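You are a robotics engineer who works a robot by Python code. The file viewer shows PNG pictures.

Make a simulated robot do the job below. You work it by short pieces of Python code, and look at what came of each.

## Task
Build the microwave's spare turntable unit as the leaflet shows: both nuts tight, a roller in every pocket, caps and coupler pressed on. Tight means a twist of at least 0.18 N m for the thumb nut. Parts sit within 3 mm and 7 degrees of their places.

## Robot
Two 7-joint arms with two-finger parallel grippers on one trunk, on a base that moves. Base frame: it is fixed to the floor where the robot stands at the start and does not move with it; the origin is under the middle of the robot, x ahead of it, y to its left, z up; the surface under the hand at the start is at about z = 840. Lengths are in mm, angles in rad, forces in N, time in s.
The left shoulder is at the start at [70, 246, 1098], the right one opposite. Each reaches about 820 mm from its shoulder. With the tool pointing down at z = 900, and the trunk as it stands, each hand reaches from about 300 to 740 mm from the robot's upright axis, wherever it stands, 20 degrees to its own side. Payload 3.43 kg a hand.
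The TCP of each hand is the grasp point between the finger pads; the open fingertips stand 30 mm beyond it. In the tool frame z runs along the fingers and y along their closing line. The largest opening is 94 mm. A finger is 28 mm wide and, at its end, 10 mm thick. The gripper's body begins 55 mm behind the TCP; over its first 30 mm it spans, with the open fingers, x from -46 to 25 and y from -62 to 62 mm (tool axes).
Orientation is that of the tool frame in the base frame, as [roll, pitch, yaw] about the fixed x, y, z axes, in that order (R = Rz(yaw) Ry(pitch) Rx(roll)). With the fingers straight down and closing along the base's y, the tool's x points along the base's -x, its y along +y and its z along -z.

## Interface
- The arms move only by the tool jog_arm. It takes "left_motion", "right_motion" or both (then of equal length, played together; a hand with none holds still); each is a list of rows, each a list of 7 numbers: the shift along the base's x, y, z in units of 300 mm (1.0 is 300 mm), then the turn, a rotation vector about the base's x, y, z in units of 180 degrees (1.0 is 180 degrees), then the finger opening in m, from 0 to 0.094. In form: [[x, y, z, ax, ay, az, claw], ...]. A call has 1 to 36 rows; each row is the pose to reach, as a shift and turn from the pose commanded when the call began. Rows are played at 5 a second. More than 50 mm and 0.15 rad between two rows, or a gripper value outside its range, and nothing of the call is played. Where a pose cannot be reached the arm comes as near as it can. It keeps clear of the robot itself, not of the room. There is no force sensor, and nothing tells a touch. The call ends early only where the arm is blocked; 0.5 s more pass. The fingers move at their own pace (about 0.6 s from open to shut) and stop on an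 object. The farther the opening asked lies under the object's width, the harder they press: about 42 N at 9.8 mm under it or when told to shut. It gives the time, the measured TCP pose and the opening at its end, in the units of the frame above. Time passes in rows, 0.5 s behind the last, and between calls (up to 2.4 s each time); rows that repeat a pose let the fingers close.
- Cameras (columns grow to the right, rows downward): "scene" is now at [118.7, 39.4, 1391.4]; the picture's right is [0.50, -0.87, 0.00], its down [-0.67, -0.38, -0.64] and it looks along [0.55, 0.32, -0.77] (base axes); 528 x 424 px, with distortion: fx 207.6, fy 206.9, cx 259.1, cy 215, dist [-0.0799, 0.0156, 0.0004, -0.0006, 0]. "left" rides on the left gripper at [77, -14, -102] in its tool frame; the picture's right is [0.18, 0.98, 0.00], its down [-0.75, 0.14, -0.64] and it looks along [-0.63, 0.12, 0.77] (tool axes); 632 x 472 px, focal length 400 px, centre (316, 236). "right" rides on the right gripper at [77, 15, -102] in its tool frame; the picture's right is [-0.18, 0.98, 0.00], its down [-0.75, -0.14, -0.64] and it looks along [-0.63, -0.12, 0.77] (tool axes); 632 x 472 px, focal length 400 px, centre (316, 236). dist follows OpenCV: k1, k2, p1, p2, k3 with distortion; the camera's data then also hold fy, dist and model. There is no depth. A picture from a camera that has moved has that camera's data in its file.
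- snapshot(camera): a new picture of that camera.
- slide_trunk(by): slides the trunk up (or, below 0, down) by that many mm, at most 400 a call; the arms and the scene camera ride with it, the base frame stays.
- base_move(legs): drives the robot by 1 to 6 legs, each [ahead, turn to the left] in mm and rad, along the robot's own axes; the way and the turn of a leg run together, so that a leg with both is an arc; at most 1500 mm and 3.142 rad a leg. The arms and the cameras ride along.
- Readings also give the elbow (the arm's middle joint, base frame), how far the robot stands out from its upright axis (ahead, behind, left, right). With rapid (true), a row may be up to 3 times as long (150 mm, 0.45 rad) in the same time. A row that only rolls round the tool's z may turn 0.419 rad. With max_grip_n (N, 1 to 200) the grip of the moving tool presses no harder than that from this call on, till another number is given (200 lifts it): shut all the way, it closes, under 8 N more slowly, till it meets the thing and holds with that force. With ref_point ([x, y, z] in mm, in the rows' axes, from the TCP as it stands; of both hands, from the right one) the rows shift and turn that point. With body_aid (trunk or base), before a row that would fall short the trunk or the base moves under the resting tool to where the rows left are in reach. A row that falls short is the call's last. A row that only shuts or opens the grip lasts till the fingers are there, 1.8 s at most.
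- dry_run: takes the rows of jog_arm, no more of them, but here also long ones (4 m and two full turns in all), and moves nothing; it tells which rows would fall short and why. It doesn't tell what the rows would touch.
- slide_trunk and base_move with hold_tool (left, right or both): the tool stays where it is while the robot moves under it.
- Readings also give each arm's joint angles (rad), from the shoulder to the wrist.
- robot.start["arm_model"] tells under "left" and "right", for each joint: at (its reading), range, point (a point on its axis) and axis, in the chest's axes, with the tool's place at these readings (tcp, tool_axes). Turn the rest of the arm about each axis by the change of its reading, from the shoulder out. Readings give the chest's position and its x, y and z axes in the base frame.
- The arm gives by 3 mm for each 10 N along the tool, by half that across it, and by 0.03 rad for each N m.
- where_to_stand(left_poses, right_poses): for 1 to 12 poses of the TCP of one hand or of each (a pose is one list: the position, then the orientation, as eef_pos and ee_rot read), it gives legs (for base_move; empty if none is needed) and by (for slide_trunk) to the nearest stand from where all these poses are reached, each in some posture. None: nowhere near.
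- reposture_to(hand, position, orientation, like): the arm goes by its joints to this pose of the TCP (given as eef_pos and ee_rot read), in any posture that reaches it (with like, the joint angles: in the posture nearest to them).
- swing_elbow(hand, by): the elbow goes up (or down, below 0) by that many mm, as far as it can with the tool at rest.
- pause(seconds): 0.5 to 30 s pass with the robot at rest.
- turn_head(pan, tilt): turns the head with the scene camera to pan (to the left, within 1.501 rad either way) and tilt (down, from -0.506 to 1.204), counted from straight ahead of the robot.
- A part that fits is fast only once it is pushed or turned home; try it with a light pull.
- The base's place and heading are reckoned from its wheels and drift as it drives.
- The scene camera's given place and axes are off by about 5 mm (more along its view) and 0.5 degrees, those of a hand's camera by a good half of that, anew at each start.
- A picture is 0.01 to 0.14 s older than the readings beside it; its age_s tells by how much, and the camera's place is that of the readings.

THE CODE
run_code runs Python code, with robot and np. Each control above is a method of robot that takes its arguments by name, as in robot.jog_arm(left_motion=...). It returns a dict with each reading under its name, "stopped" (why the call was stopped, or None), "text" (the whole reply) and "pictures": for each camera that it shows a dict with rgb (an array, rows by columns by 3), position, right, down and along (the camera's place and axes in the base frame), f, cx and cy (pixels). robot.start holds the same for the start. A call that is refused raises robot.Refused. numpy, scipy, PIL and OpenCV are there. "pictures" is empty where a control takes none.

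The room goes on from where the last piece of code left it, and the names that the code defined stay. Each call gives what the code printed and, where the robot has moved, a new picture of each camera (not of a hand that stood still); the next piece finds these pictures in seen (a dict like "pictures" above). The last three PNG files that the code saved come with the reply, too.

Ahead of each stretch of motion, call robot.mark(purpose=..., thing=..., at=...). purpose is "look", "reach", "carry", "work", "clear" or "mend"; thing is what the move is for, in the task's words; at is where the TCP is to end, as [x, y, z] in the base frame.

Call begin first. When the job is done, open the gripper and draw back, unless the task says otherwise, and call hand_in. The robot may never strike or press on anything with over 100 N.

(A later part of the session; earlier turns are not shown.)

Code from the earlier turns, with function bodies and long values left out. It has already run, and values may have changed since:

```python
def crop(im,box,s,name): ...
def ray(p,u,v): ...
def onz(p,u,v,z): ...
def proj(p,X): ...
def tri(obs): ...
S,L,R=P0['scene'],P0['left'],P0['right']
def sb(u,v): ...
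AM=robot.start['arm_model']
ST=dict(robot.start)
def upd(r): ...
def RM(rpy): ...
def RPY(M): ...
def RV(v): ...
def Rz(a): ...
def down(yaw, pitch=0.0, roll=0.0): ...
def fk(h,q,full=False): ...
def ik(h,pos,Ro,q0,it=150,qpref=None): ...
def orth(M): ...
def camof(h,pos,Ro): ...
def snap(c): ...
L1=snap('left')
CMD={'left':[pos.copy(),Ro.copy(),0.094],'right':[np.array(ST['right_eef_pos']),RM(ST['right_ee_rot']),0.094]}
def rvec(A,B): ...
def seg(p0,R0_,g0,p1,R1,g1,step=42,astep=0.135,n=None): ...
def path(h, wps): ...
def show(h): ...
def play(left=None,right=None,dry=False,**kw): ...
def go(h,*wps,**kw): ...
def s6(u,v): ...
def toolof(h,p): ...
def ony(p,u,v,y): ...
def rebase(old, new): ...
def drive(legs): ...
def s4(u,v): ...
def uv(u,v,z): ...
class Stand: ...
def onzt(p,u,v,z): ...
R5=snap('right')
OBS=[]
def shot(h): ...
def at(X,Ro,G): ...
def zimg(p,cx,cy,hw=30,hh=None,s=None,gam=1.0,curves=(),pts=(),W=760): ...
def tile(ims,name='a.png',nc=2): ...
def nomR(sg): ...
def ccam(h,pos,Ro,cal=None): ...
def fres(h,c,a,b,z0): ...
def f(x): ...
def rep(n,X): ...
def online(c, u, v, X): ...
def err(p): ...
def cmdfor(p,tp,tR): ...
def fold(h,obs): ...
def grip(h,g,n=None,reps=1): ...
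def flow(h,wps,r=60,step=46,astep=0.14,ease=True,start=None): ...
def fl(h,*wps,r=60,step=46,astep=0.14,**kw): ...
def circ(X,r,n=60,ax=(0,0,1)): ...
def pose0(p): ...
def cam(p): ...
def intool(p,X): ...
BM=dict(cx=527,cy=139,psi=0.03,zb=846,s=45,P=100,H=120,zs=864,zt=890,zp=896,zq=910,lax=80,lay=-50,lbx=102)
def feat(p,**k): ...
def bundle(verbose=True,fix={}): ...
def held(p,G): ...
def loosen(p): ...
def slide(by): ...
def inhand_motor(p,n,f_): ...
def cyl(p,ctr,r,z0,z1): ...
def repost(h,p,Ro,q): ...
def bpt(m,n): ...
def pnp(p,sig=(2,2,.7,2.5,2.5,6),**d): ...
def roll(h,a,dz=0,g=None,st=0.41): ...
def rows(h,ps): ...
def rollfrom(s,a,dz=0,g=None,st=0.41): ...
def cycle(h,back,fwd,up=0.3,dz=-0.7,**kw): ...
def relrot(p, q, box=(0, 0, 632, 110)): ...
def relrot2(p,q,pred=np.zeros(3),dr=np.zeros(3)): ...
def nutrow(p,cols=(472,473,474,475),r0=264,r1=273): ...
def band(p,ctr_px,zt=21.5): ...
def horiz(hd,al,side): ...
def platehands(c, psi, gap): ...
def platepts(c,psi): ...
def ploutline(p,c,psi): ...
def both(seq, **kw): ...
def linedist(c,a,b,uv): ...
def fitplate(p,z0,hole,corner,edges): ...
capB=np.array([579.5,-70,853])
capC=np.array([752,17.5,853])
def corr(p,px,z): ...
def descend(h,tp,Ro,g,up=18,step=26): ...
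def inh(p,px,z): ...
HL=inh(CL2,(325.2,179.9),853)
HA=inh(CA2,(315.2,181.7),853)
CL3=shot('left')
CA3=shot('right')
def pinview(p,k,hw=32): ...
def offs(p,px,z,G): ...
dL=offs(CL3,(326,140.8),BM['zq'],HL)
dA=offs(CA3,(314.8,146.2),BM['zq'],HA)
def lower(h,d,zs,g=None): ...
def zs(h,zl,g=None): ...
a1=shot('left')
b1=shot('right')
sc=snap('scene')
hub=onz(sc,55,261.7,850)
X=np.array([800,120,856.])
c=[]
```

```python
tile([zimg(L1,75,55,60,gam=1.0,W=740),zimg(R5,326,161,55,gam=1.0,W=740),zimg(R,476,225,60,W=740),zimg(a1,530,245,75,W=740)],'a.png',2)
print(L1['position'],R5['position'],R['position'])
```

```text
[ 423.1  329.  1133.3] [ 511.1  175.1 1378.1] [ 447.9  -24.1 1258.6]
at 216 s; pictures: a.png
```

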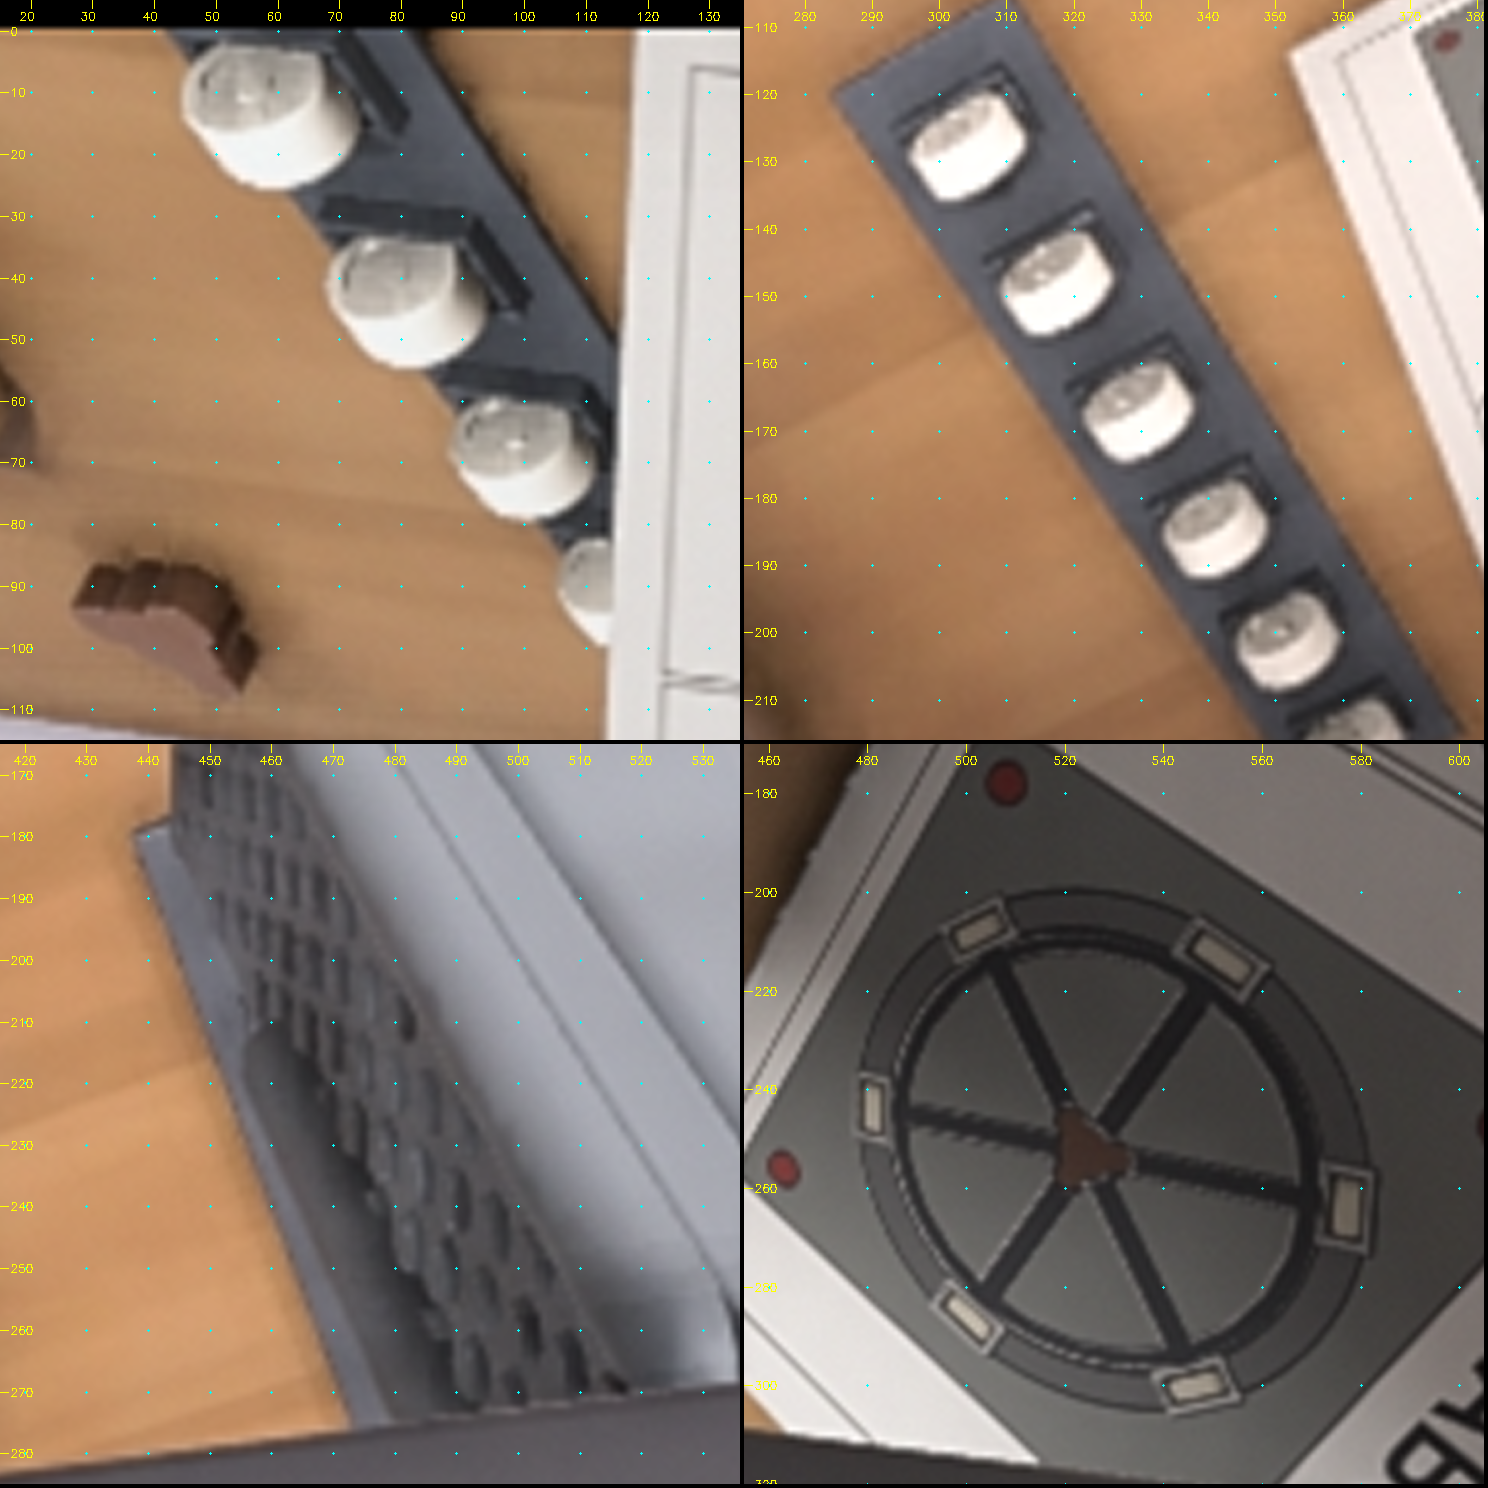

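```python
RcC=down(0.06,0.18)
GC=np.array([0,0,20.5])   # cap top in the tool
tC=at([754,19,853],RcC,GC);print(tC)
pR0=CMD['right'][0].copy();pL0=CMD['left'][0].copy()
psR=[(pR0+[0,0,2],CMD['right'][1],.030)]+flow('right',[dict(p=pR0+[0,0,45],g=.032,r=22),dict(p=tC+[0,0,140],R=RcC,g=.036)],start=(pR0+[0,0,2],CMD['right'][1],.030))
hub=np.array([230,1058.,850]);aS=np.radians(-55)
Rr1=down(aS);tRg=hub+35*np.array([np.cos(aS),np.sin(aS),0]);tRg[2]=1030
psL=[(pL0+[0,0,2],CMD['left'][1],.030)]+flow('left',[dict(p=pL0+[0,0,50],g=.03,r=25),dict(p=[500,680,1045],R=down(-1.1),g=.026,r=250),dict(p=tRg,R=Rr1,g=.022)],start=(pL0+[0,0,2],CMD['left'][1],.030))
print(len(psR),len(psL))
_=play(left=list(psL),right=list(psR),dry=True)
for h,ps in(('left',psL),('right',psR)):
    q=np.array(ST[h+'_joint angles'])
    for p_,R_,g_ in ps: q,e=ik(h,p_,R_,q)
    print(h,q,e)
```

```text
[750.34  18.78 873.17]
13 23
23 rows; right hand would fall short: row 12, 13, 14, 15, 16, 17, 18, 19, 20, 21, 22, 23 (row 12: joint 7 at its end (1 is at the shoulder); short by 7.0 mm and 0.035 rad; another posture of the arm reaches the last pose; with body_aid the robot looks for a place from which the rows are in reach)
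left [ 1.61  2.01  1.46  1.04 -0.98 -1.8  -1.31] 1.7870568005992376e-05
right [ 1.7   0.25  1.04  0.79  1.57  1.35 -2.98] 0.17934055089823306
at 216 s; pictures: scene
```

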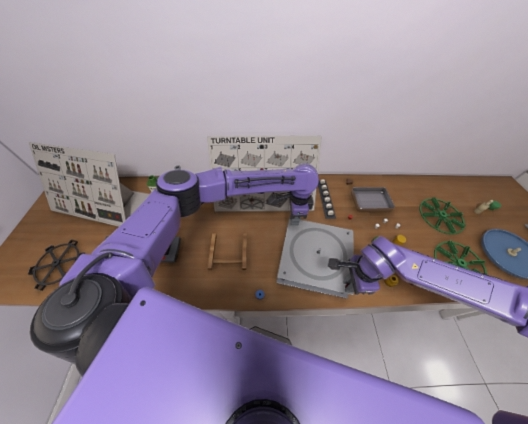

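```python
RcC=down(-0.4,0.2)
tC=at([754,19,853],RcC,GC);print(tC)
psR=[(pR0+[0,0,2],CMD['right'][1],.030)]+flow('right',[dict(p=pR0+[0,0,45],g=.032,r=22),dict(p=tC+[0,0,138],R=RcC,g=.036)],start=(pR0+[0,0,2],CMD['right'][1],.030))
_=play(left=list(psL),right=list(psR),dry=True)
q=np.array(ST['right_joint angles'])
for p_,R_,g_ in psR: q,e=ik('right',p_,R_,q)
print(q,e)
q,e=ik('right',tC+[0,0,100],RcC,q);print(q,e)
q,e=ik('right',np.array([628,45,1031.]),RcC,q);print(q,e)
```

```text
[750.25  20.59 873.09]
23 rows; every row is in reach
[ 1.61  0.25  1.26  0.78  1.22  1.49 -2.68] 9.63396765736373e-05
[ 1.53  0.22  1.26  0.73  1.22  1.42 -2.67] 4.431611517008114e-06
[ 1.77  0.59  1.22  1.59  1.09  1.52 -2.24] 1.3659701081546434e-06
at 216 s; pictures: scene
```

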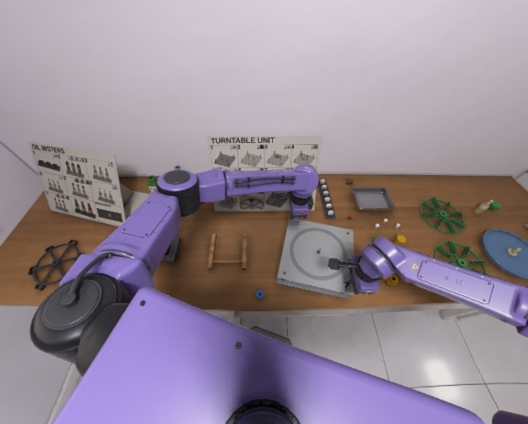

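```python
robot.mark(purpose='clear',thing='caps',at=[431.5,32,940])
play(left=psL[:1],right=psR[:1],max_grip_n=42)
robot.mark(purpose='reach',thing='third cap (right hand) and roller ring (left hand)',at=tC.tolist())
play(left=psL[1:],right=psR[1:])
RI0=shot('left');CC0=shot('right')
```

```text
left at [621.2 242.8 940.2] err [-1.84 -0.73  0.2 ] roterr(mrad) [-0.17  0.57  4.41] w 29.5 q [1.353, 0.312, 1.529, 1.279, -1.23, -1.688, 0.281] elbow [428.8, 515.2, 1191.2] t 216.4
right at [431.6  31.6 936.9] err [ 0.15 -0.62  0.9 ] roterr(mrad) [0.54 1.8  1.41] w 29.7 q [1.527, 0.963, 1.211, 2.196, 0.874, 1.506, -1.063] elbow [297.3, -254.0, 1233.8] t 216.4
left at [ 249.8 1028.4 1028.5] err [-0.28 -0.93 -1.5 ] roterr(mrad) [1.98 0.67 6.34] w 22.4 q [1.646, 2.021, 1.417, 1.054, -1.004, -1.784, -1.307] elbow [69.5, 746.7, 1247.2] t 221.7
right at [ 749.9   20.6 1010.7] err [-0.35  0.01 -0.39] roterr(mrad) [-2.22 -1.23 -0.91] w 36.1 q [1.574, 0.248, 1.295, 0.784, 1.178, 1.487, -2.674] elbow [406.2, -82.1, 1255.8] t 221.7
100 left cam in tool(read) [  77.59  -13.94 -103.75] [0.59 0.14 2.7 ] (cmd) [  76.68  -15.25 -102.4 ] [ 0.    2.14 -3.64]
101 right cam in tool(read) [  77.74   17.14 -101.9 ] [-0.5   0.93 -3.89] (cmd) [  78.33   17.24 -101.39] [ 1.22 -1.07 -3.31]
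at 222 s; pictures: scene, right, left
```

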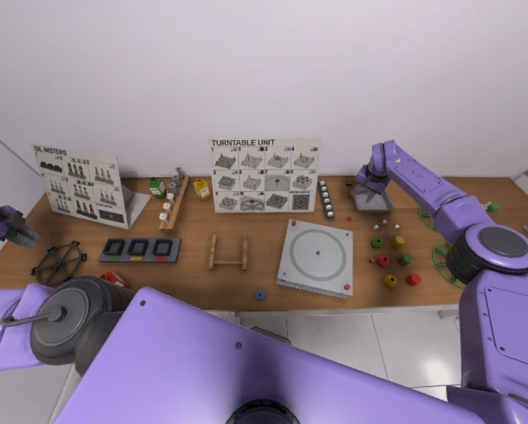

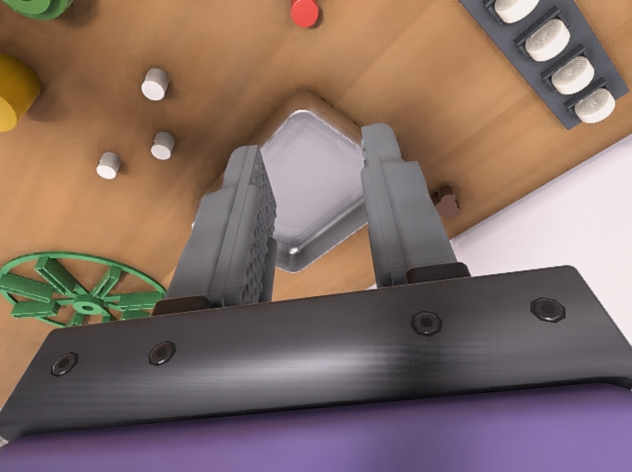

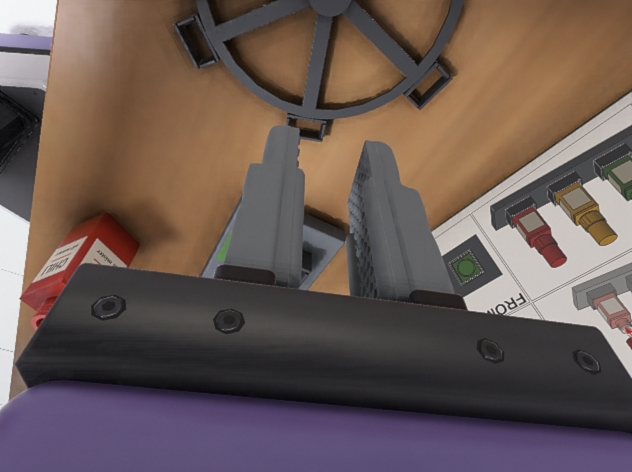

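```python
robot.mark(purpose='reach',thing='third cap (right hand) and roller ring (left hand)',at=tC.tolist())
slide(-100)
RI1=shot('left');CC1=shot('right')
tile([RI1['rgb'],CC1['rgb']],'a.png',2)
print(proj(cam(CC1),[754,19,853]))
```

```text
None [66.5, 226.8, 1162.3] [-742.0, 98.0]
left at [ 248.7 1028.2  931.7] err [-1.38 -1.13  1.7 ] roterr(mrad) [ 3.13 -0.97  4.34] w 22.4 q [1.637, 2.021, 1.426, 1.058, -1.0, -1.787, -1.304] elbow [68.9, 746.4, 1149.0] t 223.5
right at [749.4  21.2 913.5] err [-0.85  0.61  2.41] roterr(mrad) [-2.22 -1.23 -0.91] w 36.1 q [1.581, 0.25, 1.292, 0.787, 1.182, 1.491, -2.674] elbow [407.7, -83.7, 1154.4] t 223.5
102 left cam in tool(read) [  76.29  -13.31 -102.68] [1.21 1.85 1.11] (cmd) [  75.89  -15.68 -104.5 ] [-1.37  3.85 -3.23]
103 right cam in tool(read) [  76.34   15.16 -101.3 ] [ 1.77  0.04 -2.03] (cmd) [  77.05   15.62 -103.68] [ 3.48 -1.95 -1.44]
[312.34 118.24]
at 224 s; pictures: scene, right, left, a.png
```

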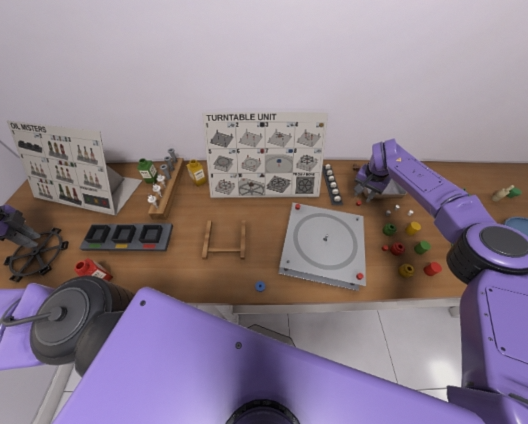

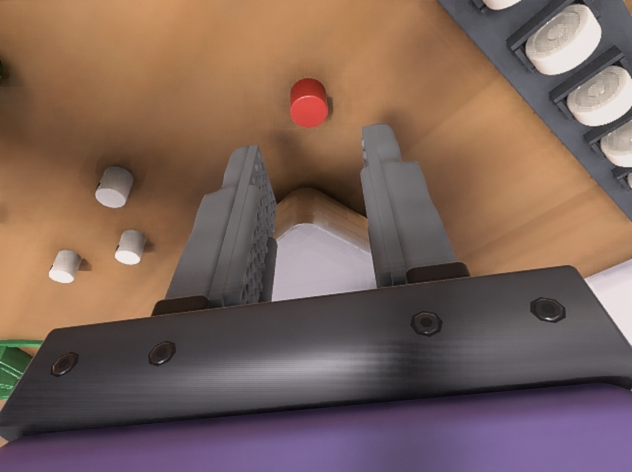

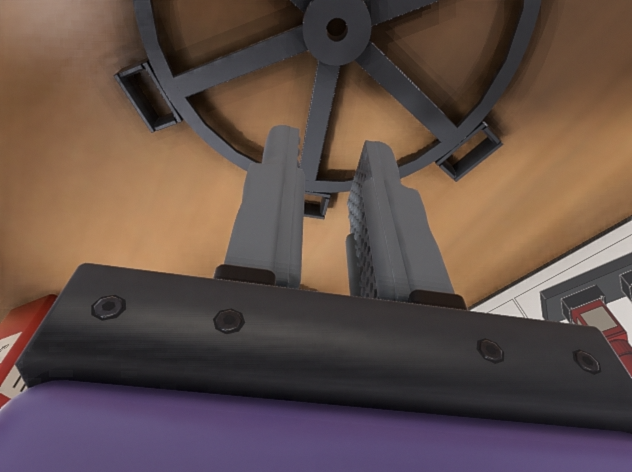

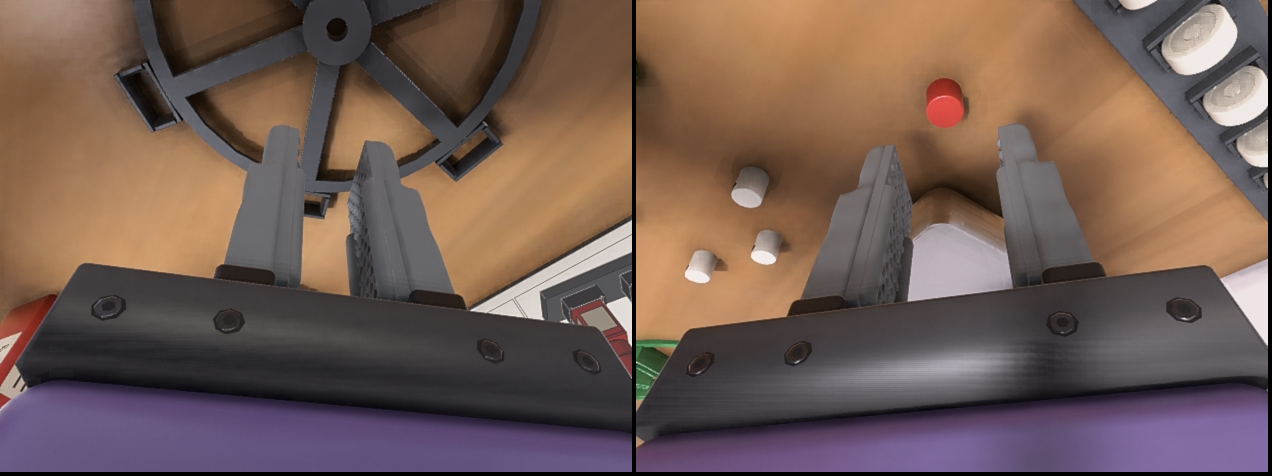

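```python
for h,p in(('left',RI1),('right',CC1)):
    CMD[h][0]=CMD[h][0]+[0,0,2.1];p['cp']=p['cp']+[0,0,2.1]
tile([zimg(RI1,152,96,50,gam=.55,W=500),zimg(RI1,337,42,50,gam=.55,W=500),zimg(RI1,468,148,50,gam=.55,W=500),zimg(RI0,200,42,35,gam=.55,W=500),zimg(RI0,320,22,35,gam=.55,W=500),zimg(RI0,428,82,35,gam=.55,W=500)],'a.png',3)
tile([zimg(CC1,309,104,35,W=500),zimg(CC0,305,15,25,W=500),zimg(RI0,310,115,35,gam=.55,W=500)],'b.png',3)
```

```text
at 224 s; pictures: a.png, b.png
```

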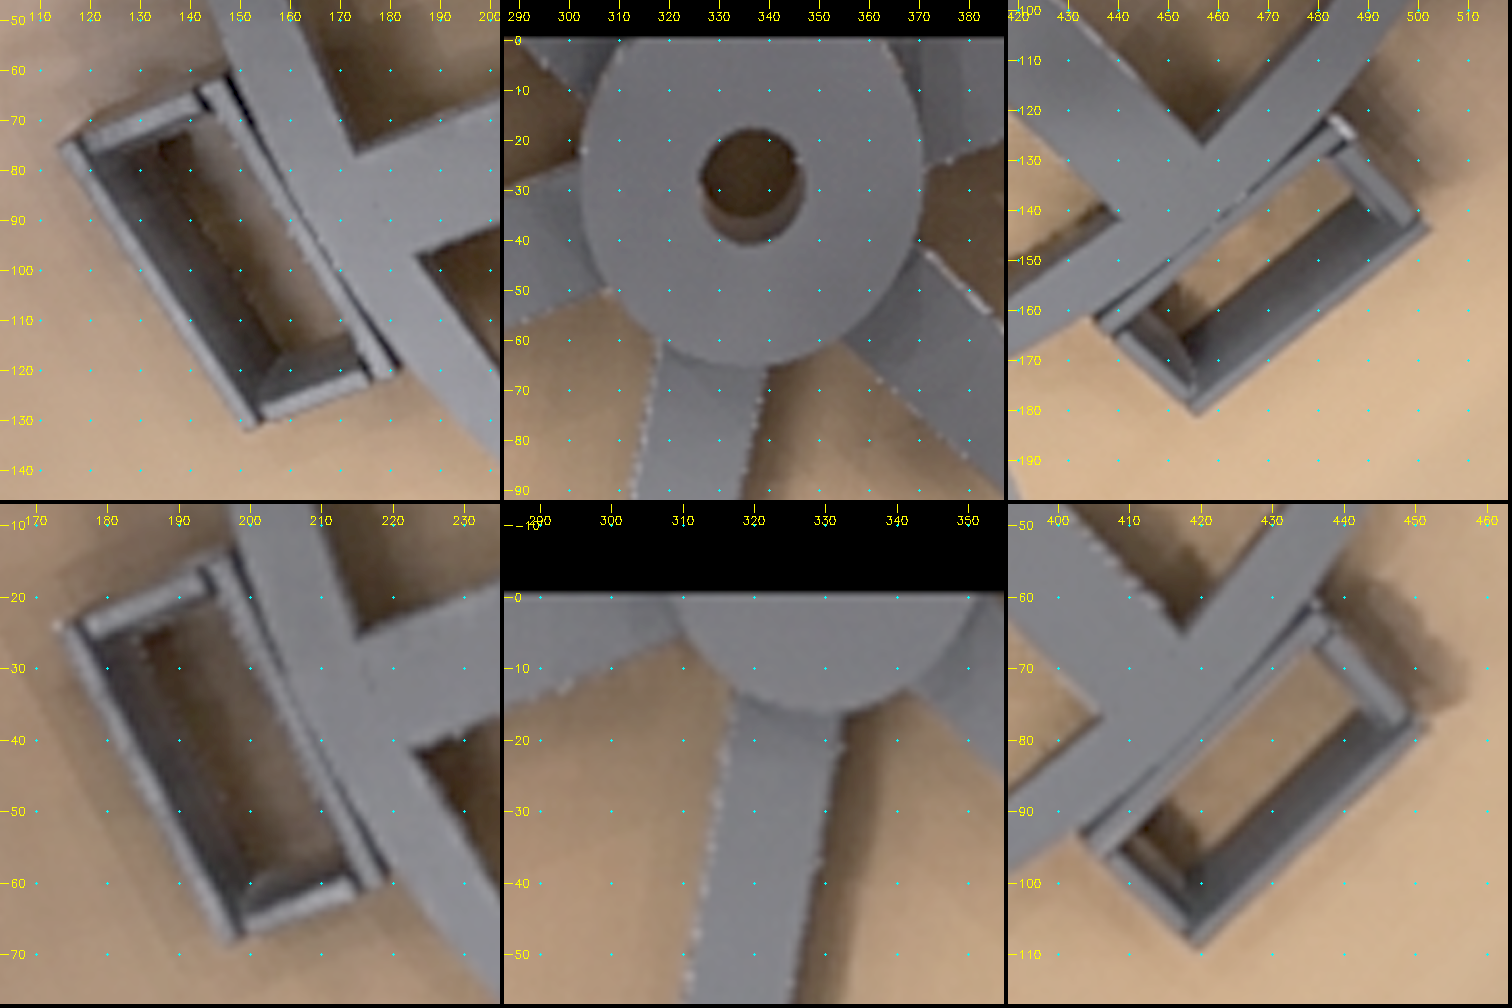

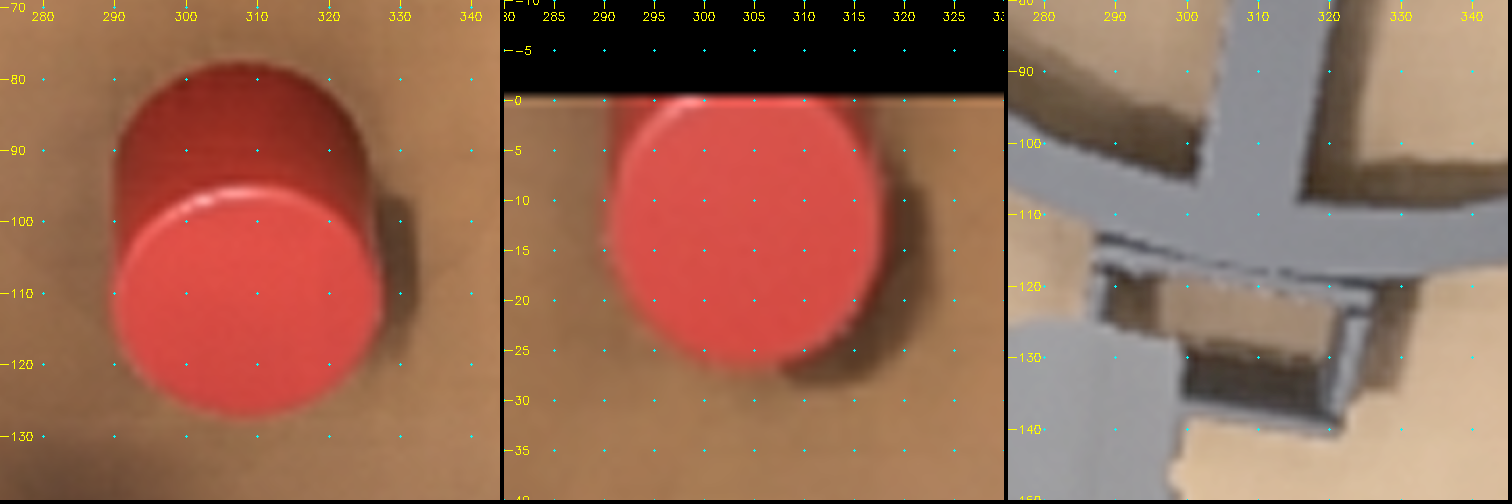

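```python
c1=cam(RI1);c0=cam(RI0)
PR_={'spL_a':((173,77.5),(215,25.6)),'spL_b':((185,97),(222.3,41)),'spR_a':((457,127.7),(417.6,65.5)),'spR_b':((441.3,142.3),(406.6,77)),
'pkL_o1':((113.5,75.5),(172.8,24)),'pkL_o2':((151.7,132.3),(197.2,68.5)),'pkR_o1':((502.7,143.6),(451.5,78.3)),'pkR_o2':((455.7,181.3),(419.3,109.3)),'pkL_i2':((179.7,121),(217,60)),'pkR_i2':((435,162),(403,93.5))}
for k,(a,b) in PR_.items(): print(k,tri([(c1,*a),(c0,*b)]))
for z in (844,847,850,853):
    hb=onz(c1,336.6,29,z);print(z,'hub',hb,'hole d',np.linalg.norm(onz(c1,326,29,z)-onz(c1,347.3,29.5,z)),'hub d',np.linalg.norm(onz(c1,302.5,27,z)-onz(c1,370.8,30,z)),'spoke w',np.linalg.norm(onz(c1,315.5,75,z)-onz(c1,337,78,z)))
    print('   ',{k:(round(np.linalg.norm((onz(c1,*a,z)-hb)[:2]),1),round(np.degrees(np.arctan2(*(onz(c1,*a,z)-hb)[1::-1])),1)) for k,(a,b) in PR_.items()})
print('cap',onz(cam(CC1),308.5,111,853),onz(cam(CC0),304.3,12.5,853),tri([(cam(CC1),308.5,111),(cam(CC0),304.3,12.5)]))
```

```text
spL_a (array([190.87, 992.18, 851.36]), [0.07, 0.07])
spL_b (array([199.73, 987.53, 849.36]), [0.06, 0.06])
spR_a (array([ 301.87, 1070.36,  849.72]), [0.1, 0.1])
spR_b (array([ 302.46, 1060.58,  850.88]), [0.13, 0.13])
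pkL_o1 (array([171.62, 973.44, 850.56]), [0.0, 0.0])
pkL_o2 (array([198.25, 962.22, 851.74]), [0.14, 0.14])
pkR_o1 (array([ 325.01, 1082.27,  850.43]), [0.14, 0.14])
pkR_o2 (array([ 327.93, 1053.42,  850.28]), [0.05, 0.05])
pkL_i2 (array([204.63, 974.96, 848.13]), [0.04, 0.04])
pkR_i2 (array([ 310.62, 1051.83,  849.46]), [0.13, 0.13])
844 hub [ 228.92 1057.21  844.  ] hole d 9.259501245343143 hub d 29.694122889763275 spoke w 10.145148311838152
    {'spL_a': (np.float64(78.5), np.float64(-119.1)), 'spL_b': (np.float64(78.0), np.float64(-111.9)), 'spR_a': (np.float64(77.4), np.float64(9.6)), 'spR_b': (np.float64(77.7), np.float64(2.0)), 'pkL_o1': (np.float64(105.1), np.float64(-123.5)), 'pkL_o2': (np.float64(104.6), np.float64(-107.0)), 'pkR_o1': (np.float64(103.8), np.float64(14.1)), 'pkR_o2': (np.float64(103.8), np.float64(-2.6)), 'pkL_i2': (np.float64(87.9), np.float64(-105.8)), 'pkR_i2': (np.float64(85.4), np.float64(-4.1))}
847 hub [ 228.34 1057.57  847.  ] hole d 9.113888636720377 hub d 29.227160514558168 spoke w 9.98560823819825
    {'spL_a': (np.float64(77.2), np.float64(-119.1)), 'spL_b': (np.float64(76.7), np.float64(-111.9)), 'spR_a': (np.float64(76.2), np.float64(9.6)), 'spR_b': (np.float64(76.5), np.float64(2.0)), 'pkL_o1': (np.float64(103.4), np.float64(-123.5)), 'pkL_o2': (np.float64(102.9), np.float64(-107.0)), 'pkR_o1': (np.float64(102.2), np.float64(14.1)), 'pkR_o2': (np.float64(102.1), np.float64(-2.6)), 'pkL_i2': (np.float64(86.5), np.float64(-105.8)), 'pkR_i2': (np.float64(84.1), np.float64(-4.1))}
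850 hub [ 227.76 1057.93  850.  ] hole d 8.968276028097632 hub d 28.760198139353196 spoke w 9.826068164558325
    {'spL_a': (np.float64(76.0), np.float64(-119.1)), 'spL_b': (np.float64(75.5), np.float64(-111.9)), 'spR_a': (np.float64(75.0), np.float64(9.6)), 'spR_b': (np.float64(75.3), np.float64(2.0)), 'pkL_o1': (np.float64(101.7), np.float64(-123.5)), 'pkL_o2': (np.float64(101.3), np.float64(-107.0)), 'pkR_o1': (np.float64(100.6), np.float64(14.1)), 'pkR_o2': (np.float64(100.5), np.float64(-2.6)), 'pkL_i2': (np.float64(85.1), np.float64(-105.8)), 'pkR_i2': (np.float64(82.8), np.float64(-4.1))}
853 hub [ 227.18 1058.3   853.  ] hole d 8.822663419475207 hub d 28.29323576414805 spoke w 9.666528090918563
    {'spL_a': (np.float64(74.8), np.float64(-119.1)), 'spL_b': (np.float64(74.3), np.float64(-111.9)), 'spR_a': (np.float64(73.8), np.float64(9.6)), 'spR_b': (np.float64(74.1), np.float64(2.0)), 'pkL_o1': (np.float64(100.1), np.float64(-123.5)), 'pkL_o2': (np.float64(99.6), np.float64(-107.0)), 'pkR_o1': (np.float64(98.9), np.float64(14.1)), 'pkR_o2': (np.float64(98.9), np.float64(-2.6)), 'pkL_i2': (np.float64(83.8), np.float64(-105.8)), 'pkR_i2': (np.float64(81.4), np.float64(-4.1))}
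cap [750.9   19.18 853.  ] [751.52  18.83 853.  ] (array([752.41,  18.25, 850.36]), [0.02, 0.02])
at 224 s; pictures: none, as the robot has not moved
```

```python
print(online(c1,336,35.3,onz(c1,336,41.2,850)))
hub=corr(RI1,(336.6,29),850);aS=np.radians(-54.2);Rr1=down(aS)
tRg=hub+36*np.array([np.cos(aS),np.sin(aS),0]);tRg[2]=872.3
capC=corr(CC1,(308.5,111),853);GC=np.array([4,0,21.5]);tC=at(capC,RcC,GC);print(hub,tRg,capC,tC)
robot.mark(purpose='reach',thing='third cap (right hand) and roller ring (left hand)',at=tC.tolist())
play(left=descend('left',tRg,Rr1,.022),right=descend('right',tC,RcC,.034))
RI2=shot('left');CC2=shot('right')
tile([zimg(RI2,330,110,110,gam=.7,W=700),zimg(CC2,312,150,80,W=700)],'a.png',2)
```

```text
[ 231.3  1054.86  840.48]
[ 228.16 1058.33  850.  ] [ 249.22 1029.14  872.3 ] [751.07  19.04 853.  ] [750.75  19.17 874.87]
left at [ 249.1 1027.1  872.2] err [-0.12 -2.04 -0.1 ] roterr(mrad) [ 1.74 -0.71 -0.62] w 22.4 q [1.696, 1.984, 1.199, 1.004, -1.007, -1.581, -1.403] elbow [75.8, 747.7, 1138.0] t 224.9
right at [750.   19.9 874.3] err [-0.75  0.73 -0.57] roterr(mrad) [-2.22 -1.23 -0.91] w 34.3 q [1.506, 0.22, 1.292, 0.724, 1.183, 1.421, -2.667] elbow [408.8, -76.8, 1137.5] t 224.9
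104 left cam in tool(read) [  77.01  -14.57 -100.05] [ 2.06  1.3  -0.34] (cmd) [  75.34  -15.96 -100.  ] [0.46 2.3  0.29]
105 right cam in tool(read) [  76.93   15.25 -101.32] [ 0.84  2.69 -1.29] (cmd) [  78.19   15.84 -100.78] [ 2.55  0.69 -0.7 ]
at 225 s; pictures: scene, right, left, a.png
```

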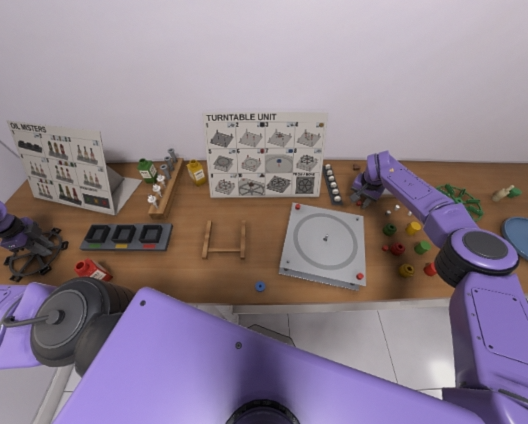

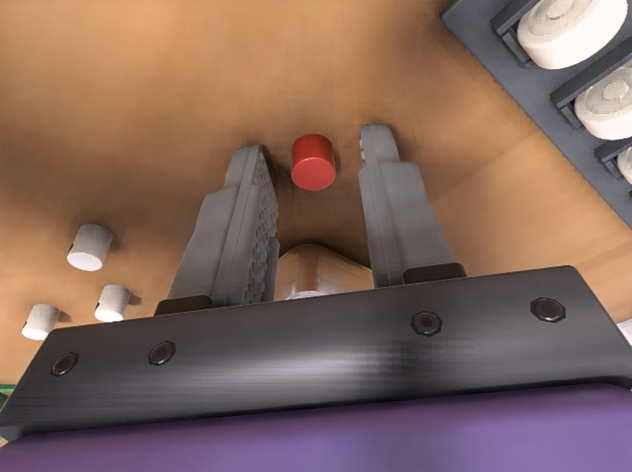

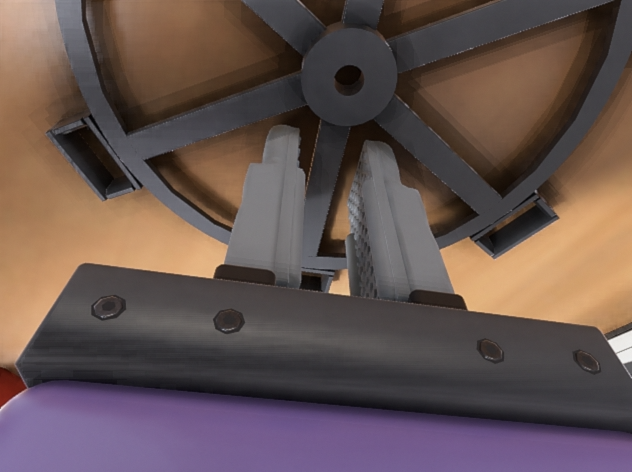

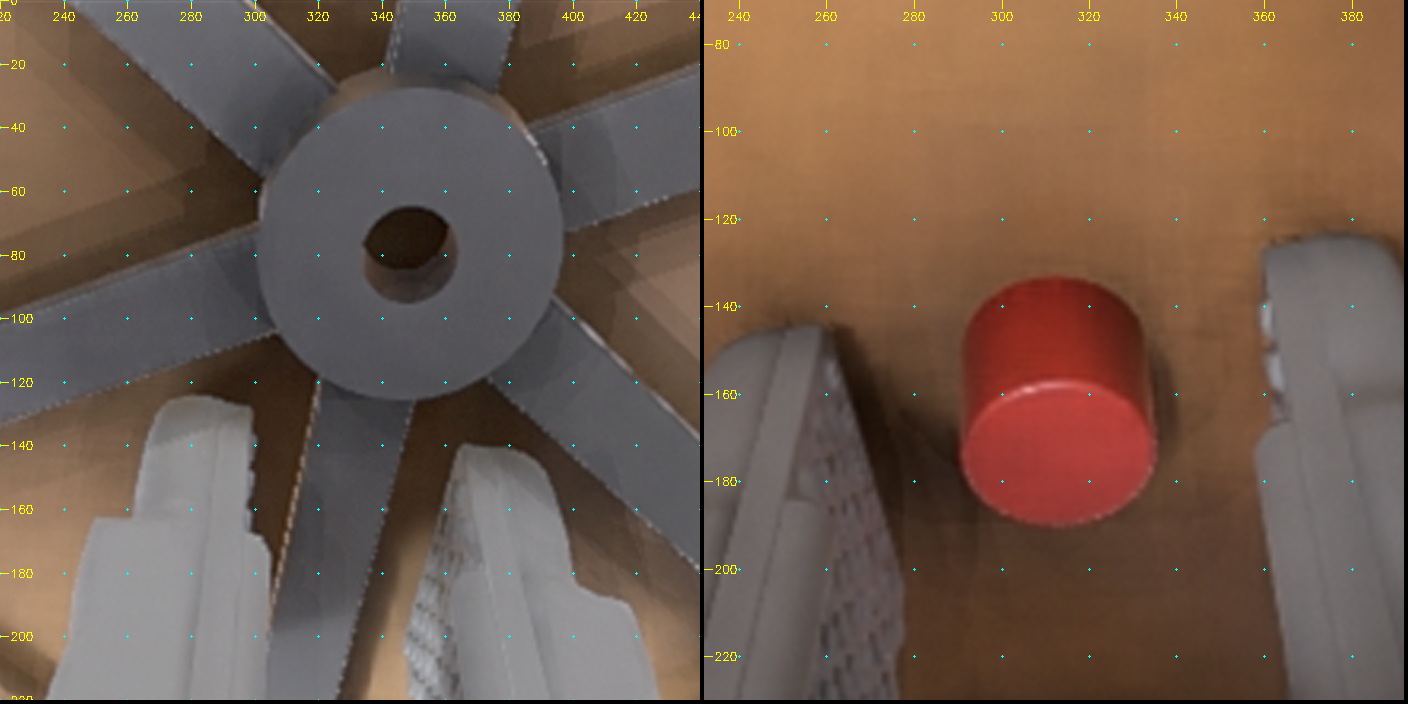

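```python
robot.mark(purpose='reach',thing='third cap (right hand) and roller ring (left hand)',at=tC.tolist())
play(left=[(CMD['left'][0],CMD['left'][1],0)],right=[(CMD['right'][0],CMD['right'][1],0)],max_grip_n=42)
RI3=shot('left');CC3=shot('right')
print('hub top',tri([(cam(RI1),336.6,29),(cam(RI2),349,80)]))
tile([zimg(RI3,345,95,75,gam=.7,W=700),zimg(CC3,312,165,45,W=700)],'a.png',2)
```

```text
left at [ 249.2 1027.3  871.9] err [-0.02 -1.84 -0.4 ] roterr(mrad) [ 0.46  1.07 -0.62] w 8.8 q [1.696, 1.984, 1.197, 1.002, -1.007, -1.581, -1.405] elbow [75.8, 747.7, 1138.0] t 225.4
right at [750.1  20.1 874.2] err [-0.65  0.93 -0.67] roterr(mrad) [-4.02 -0.47 -1.31] w 14.7 q [1.506, 0.218, 1.292, 0.721, 1.183, 1.421, -2.667] elbow [408.0, -76.9, 1136.2] t 225.4
106 left cam in tool(read) [  77.01  -14.79 -100.11] [-0.04  1.82 -0.42] (cmd) [ 75.44 -15.77 -99.8 ] [0.55 2.82 0.2 ]
107 right cam in tool(read) [  76.93   15.04 -101.35] [-0.89  2.81 -1.38] (cmd) [  78.19   16.06 -100.67] [ 2.82  0.81 -0.79]
hub top (array([ 226.62, 1058.57,  855.76]), [0.07, 0.07])
at 225 s; pictures: scene, right, left, a.png
```

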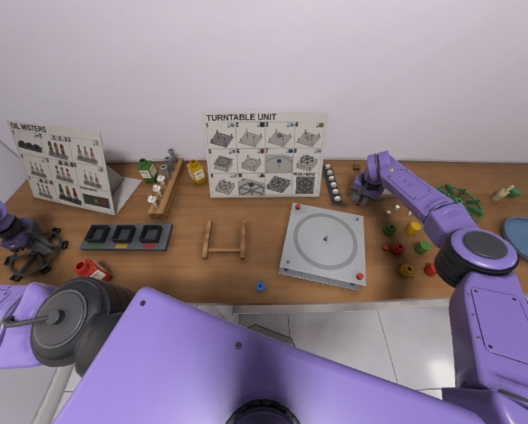

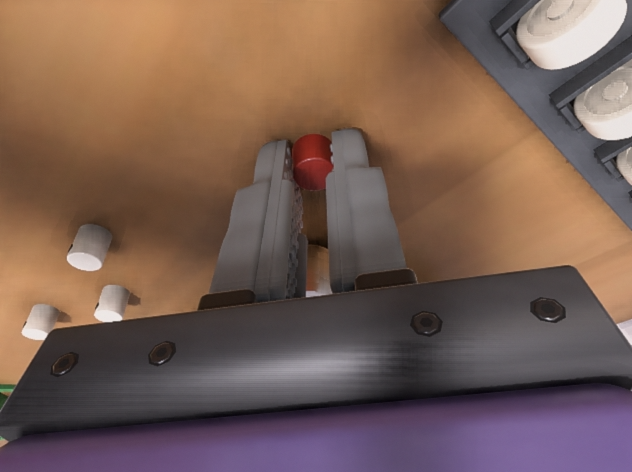

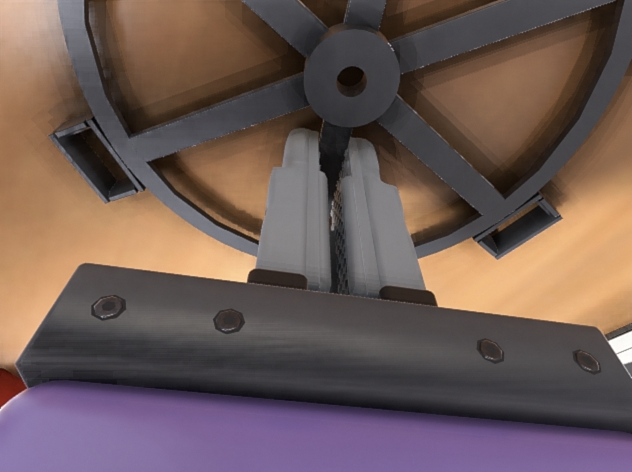

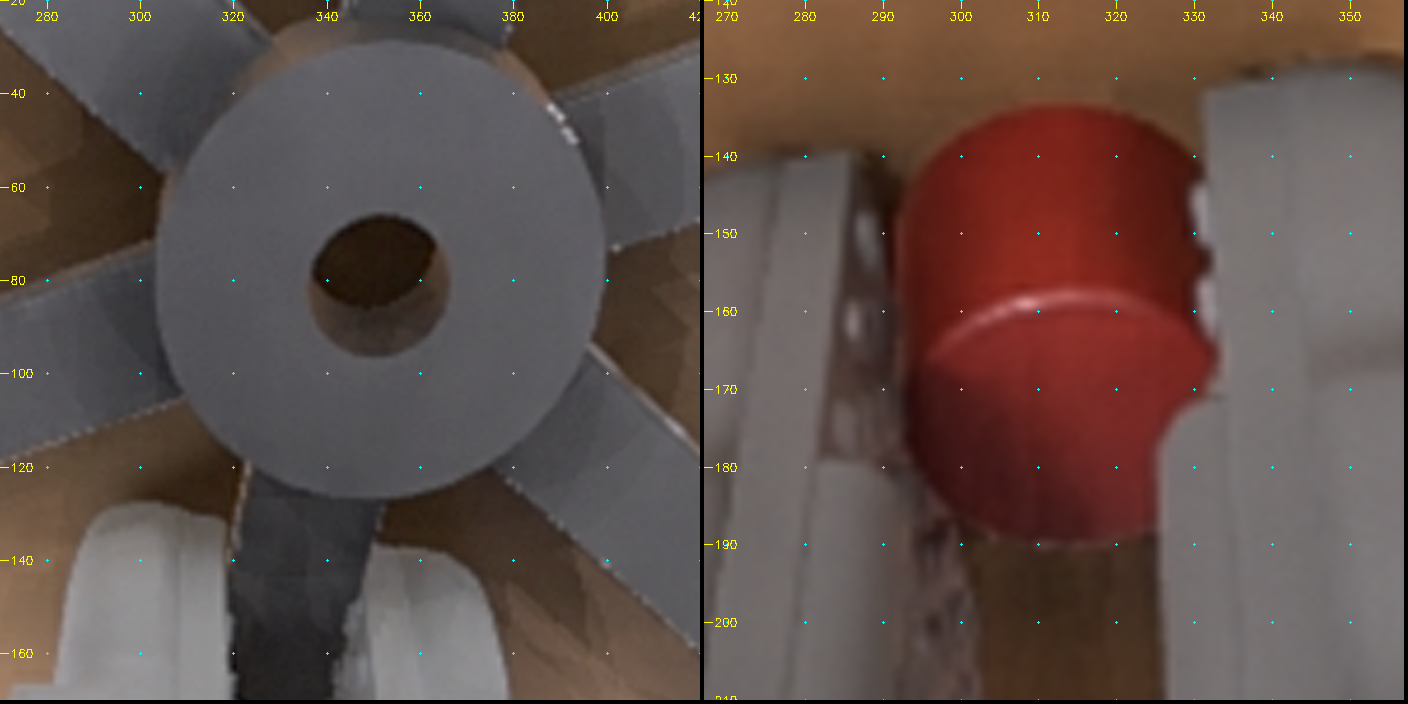

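```python
HC=inh(CC3,(313.2,173.5),853)
RcC2=down(-0.8,0.2)
pin=bpt(BM,'pFR2')+[-0.5,-0.5,0];tpC=at([pin[0],pin[1],936.1],RcC2,HC);print(pin,tpC)
robot.mark(purpose='carry',thing='third cap',at=(tpC-[0,0,26]).tolist())
fl('right',dict(p=CMD['right'][0]+[0,0,90],r=55),dict(p=tpC,R=RcC2))
CC4=shot('right')
tile([CC4['rgb'],pinview(CC4,'FR')],'a.png',2)
```

```text
in hand [ 3.27 -0.14 21.22]
[631.64  43.47 905.1 ] [630.96  44.22 957.55]
right at [629.7  45.3 955.3] err [-1.26  1.08 -2.25] roterr(mrad) [-0.37  1.82  0.09] w 14.7 q [1.759, 0.548, 1.267, 1.532, 1.035, 1.679, -1.932] elbow [371.7, -162.0, 1205.9] t 227.3
108 right cam in tool(read) [  76.9    15.45 -102.75] [-2.21  3.04 -3.  ] (cmd) [  78.87   15.42 -100.93] [-0.7   4.04 -3.4 ]
at 227 s; pictures: scene, right, a.png
```

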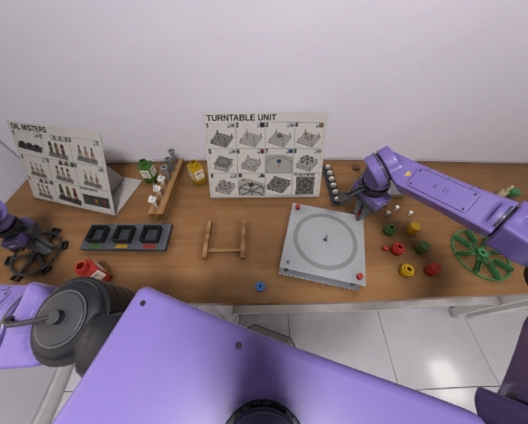

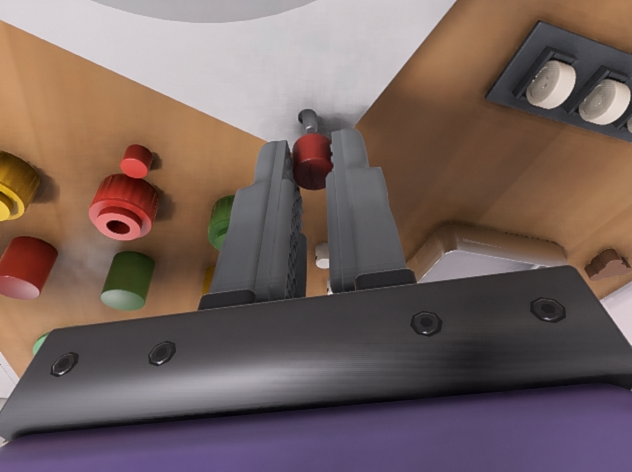

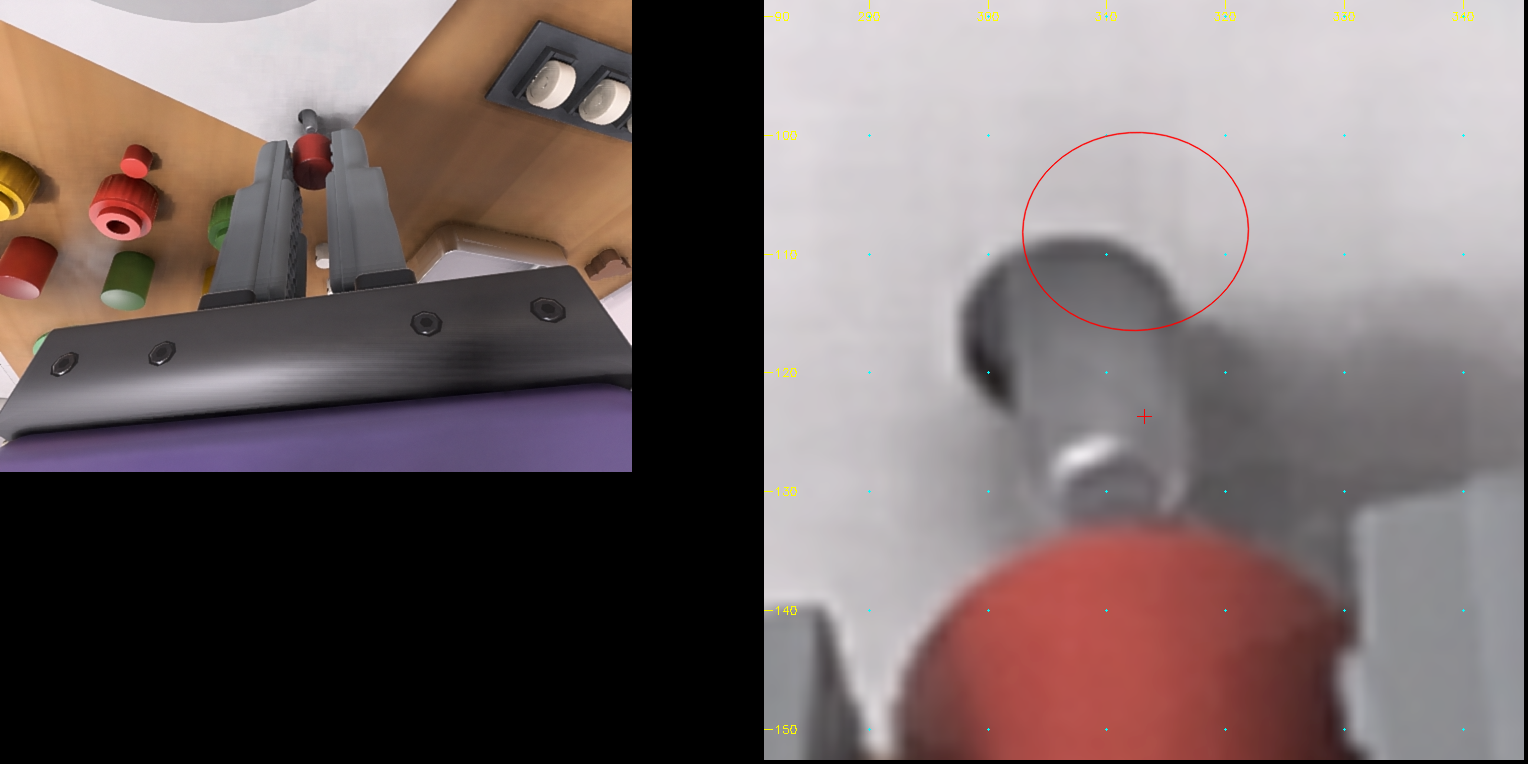

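```python
print(dL,dA,HL,HA)
d=offs(CC4,(310.3,130.8),905.1,HC)
c=cam(CC4)
print('hole',onz(c,307.2,116.8,895.5),'capB',onz(c,136,165,853),capB)
print('edges',[onz(c,*px,895.5) for px in [(0,21),(130,81),(262,141),(362,123),(410,62),(458,1)]])
print('rack corner',onz(c,487,97,843),onz(cam(CC2),441,15,843))
tile([zimg(CC4,136,162,25,W=500),zimg(CC4,495,95,25,W=500,gam=.7),zimg(CC2,450,20,25,W=500,gam=.7),zimg(CA3,*proj(cam(CA3),bpt(BM,'pNR2')),32,W=500,gam=.8,pts=[proj(cam(CA3),bpt(BM,'pNR2'))]),zimg(CL3,*proj(cam(CL3),bpt(BM,'pFL2')),32,W=500,gam=.8,pts=[proj(cam(CL3),bpt(BM,'pFL2'))])],'a.png',3)
```

```text
[  0.91   0.18 -31.15] [ -0.1   -1.99 -31.13] [-0.08  0.   21.07] [ 0.08 -0.   20.75]
target [633.06  40.44 905.1 ] offset [  1.88  -3.57 -30.22]
hole [632.1   39.94 895.5 ] capB [579.95 -68.34 853.  ] [579.5 -70.  853. ]
edges [array([523.15,  15.28, 895.5 ]), array([565.54,  16.44, 895.5 ]), array([621.91,  18.45, 895.5 ]), array([653.82,  50.13, 895.5 ]), array([651.92,  81.51, 895.5 ]), array([650.42, 106.18, 895.5 ])]
rack corner [730.72  75.68 843.  ] [730.39  75.75 843.  ]
at 227 s; pictures: a.png
```

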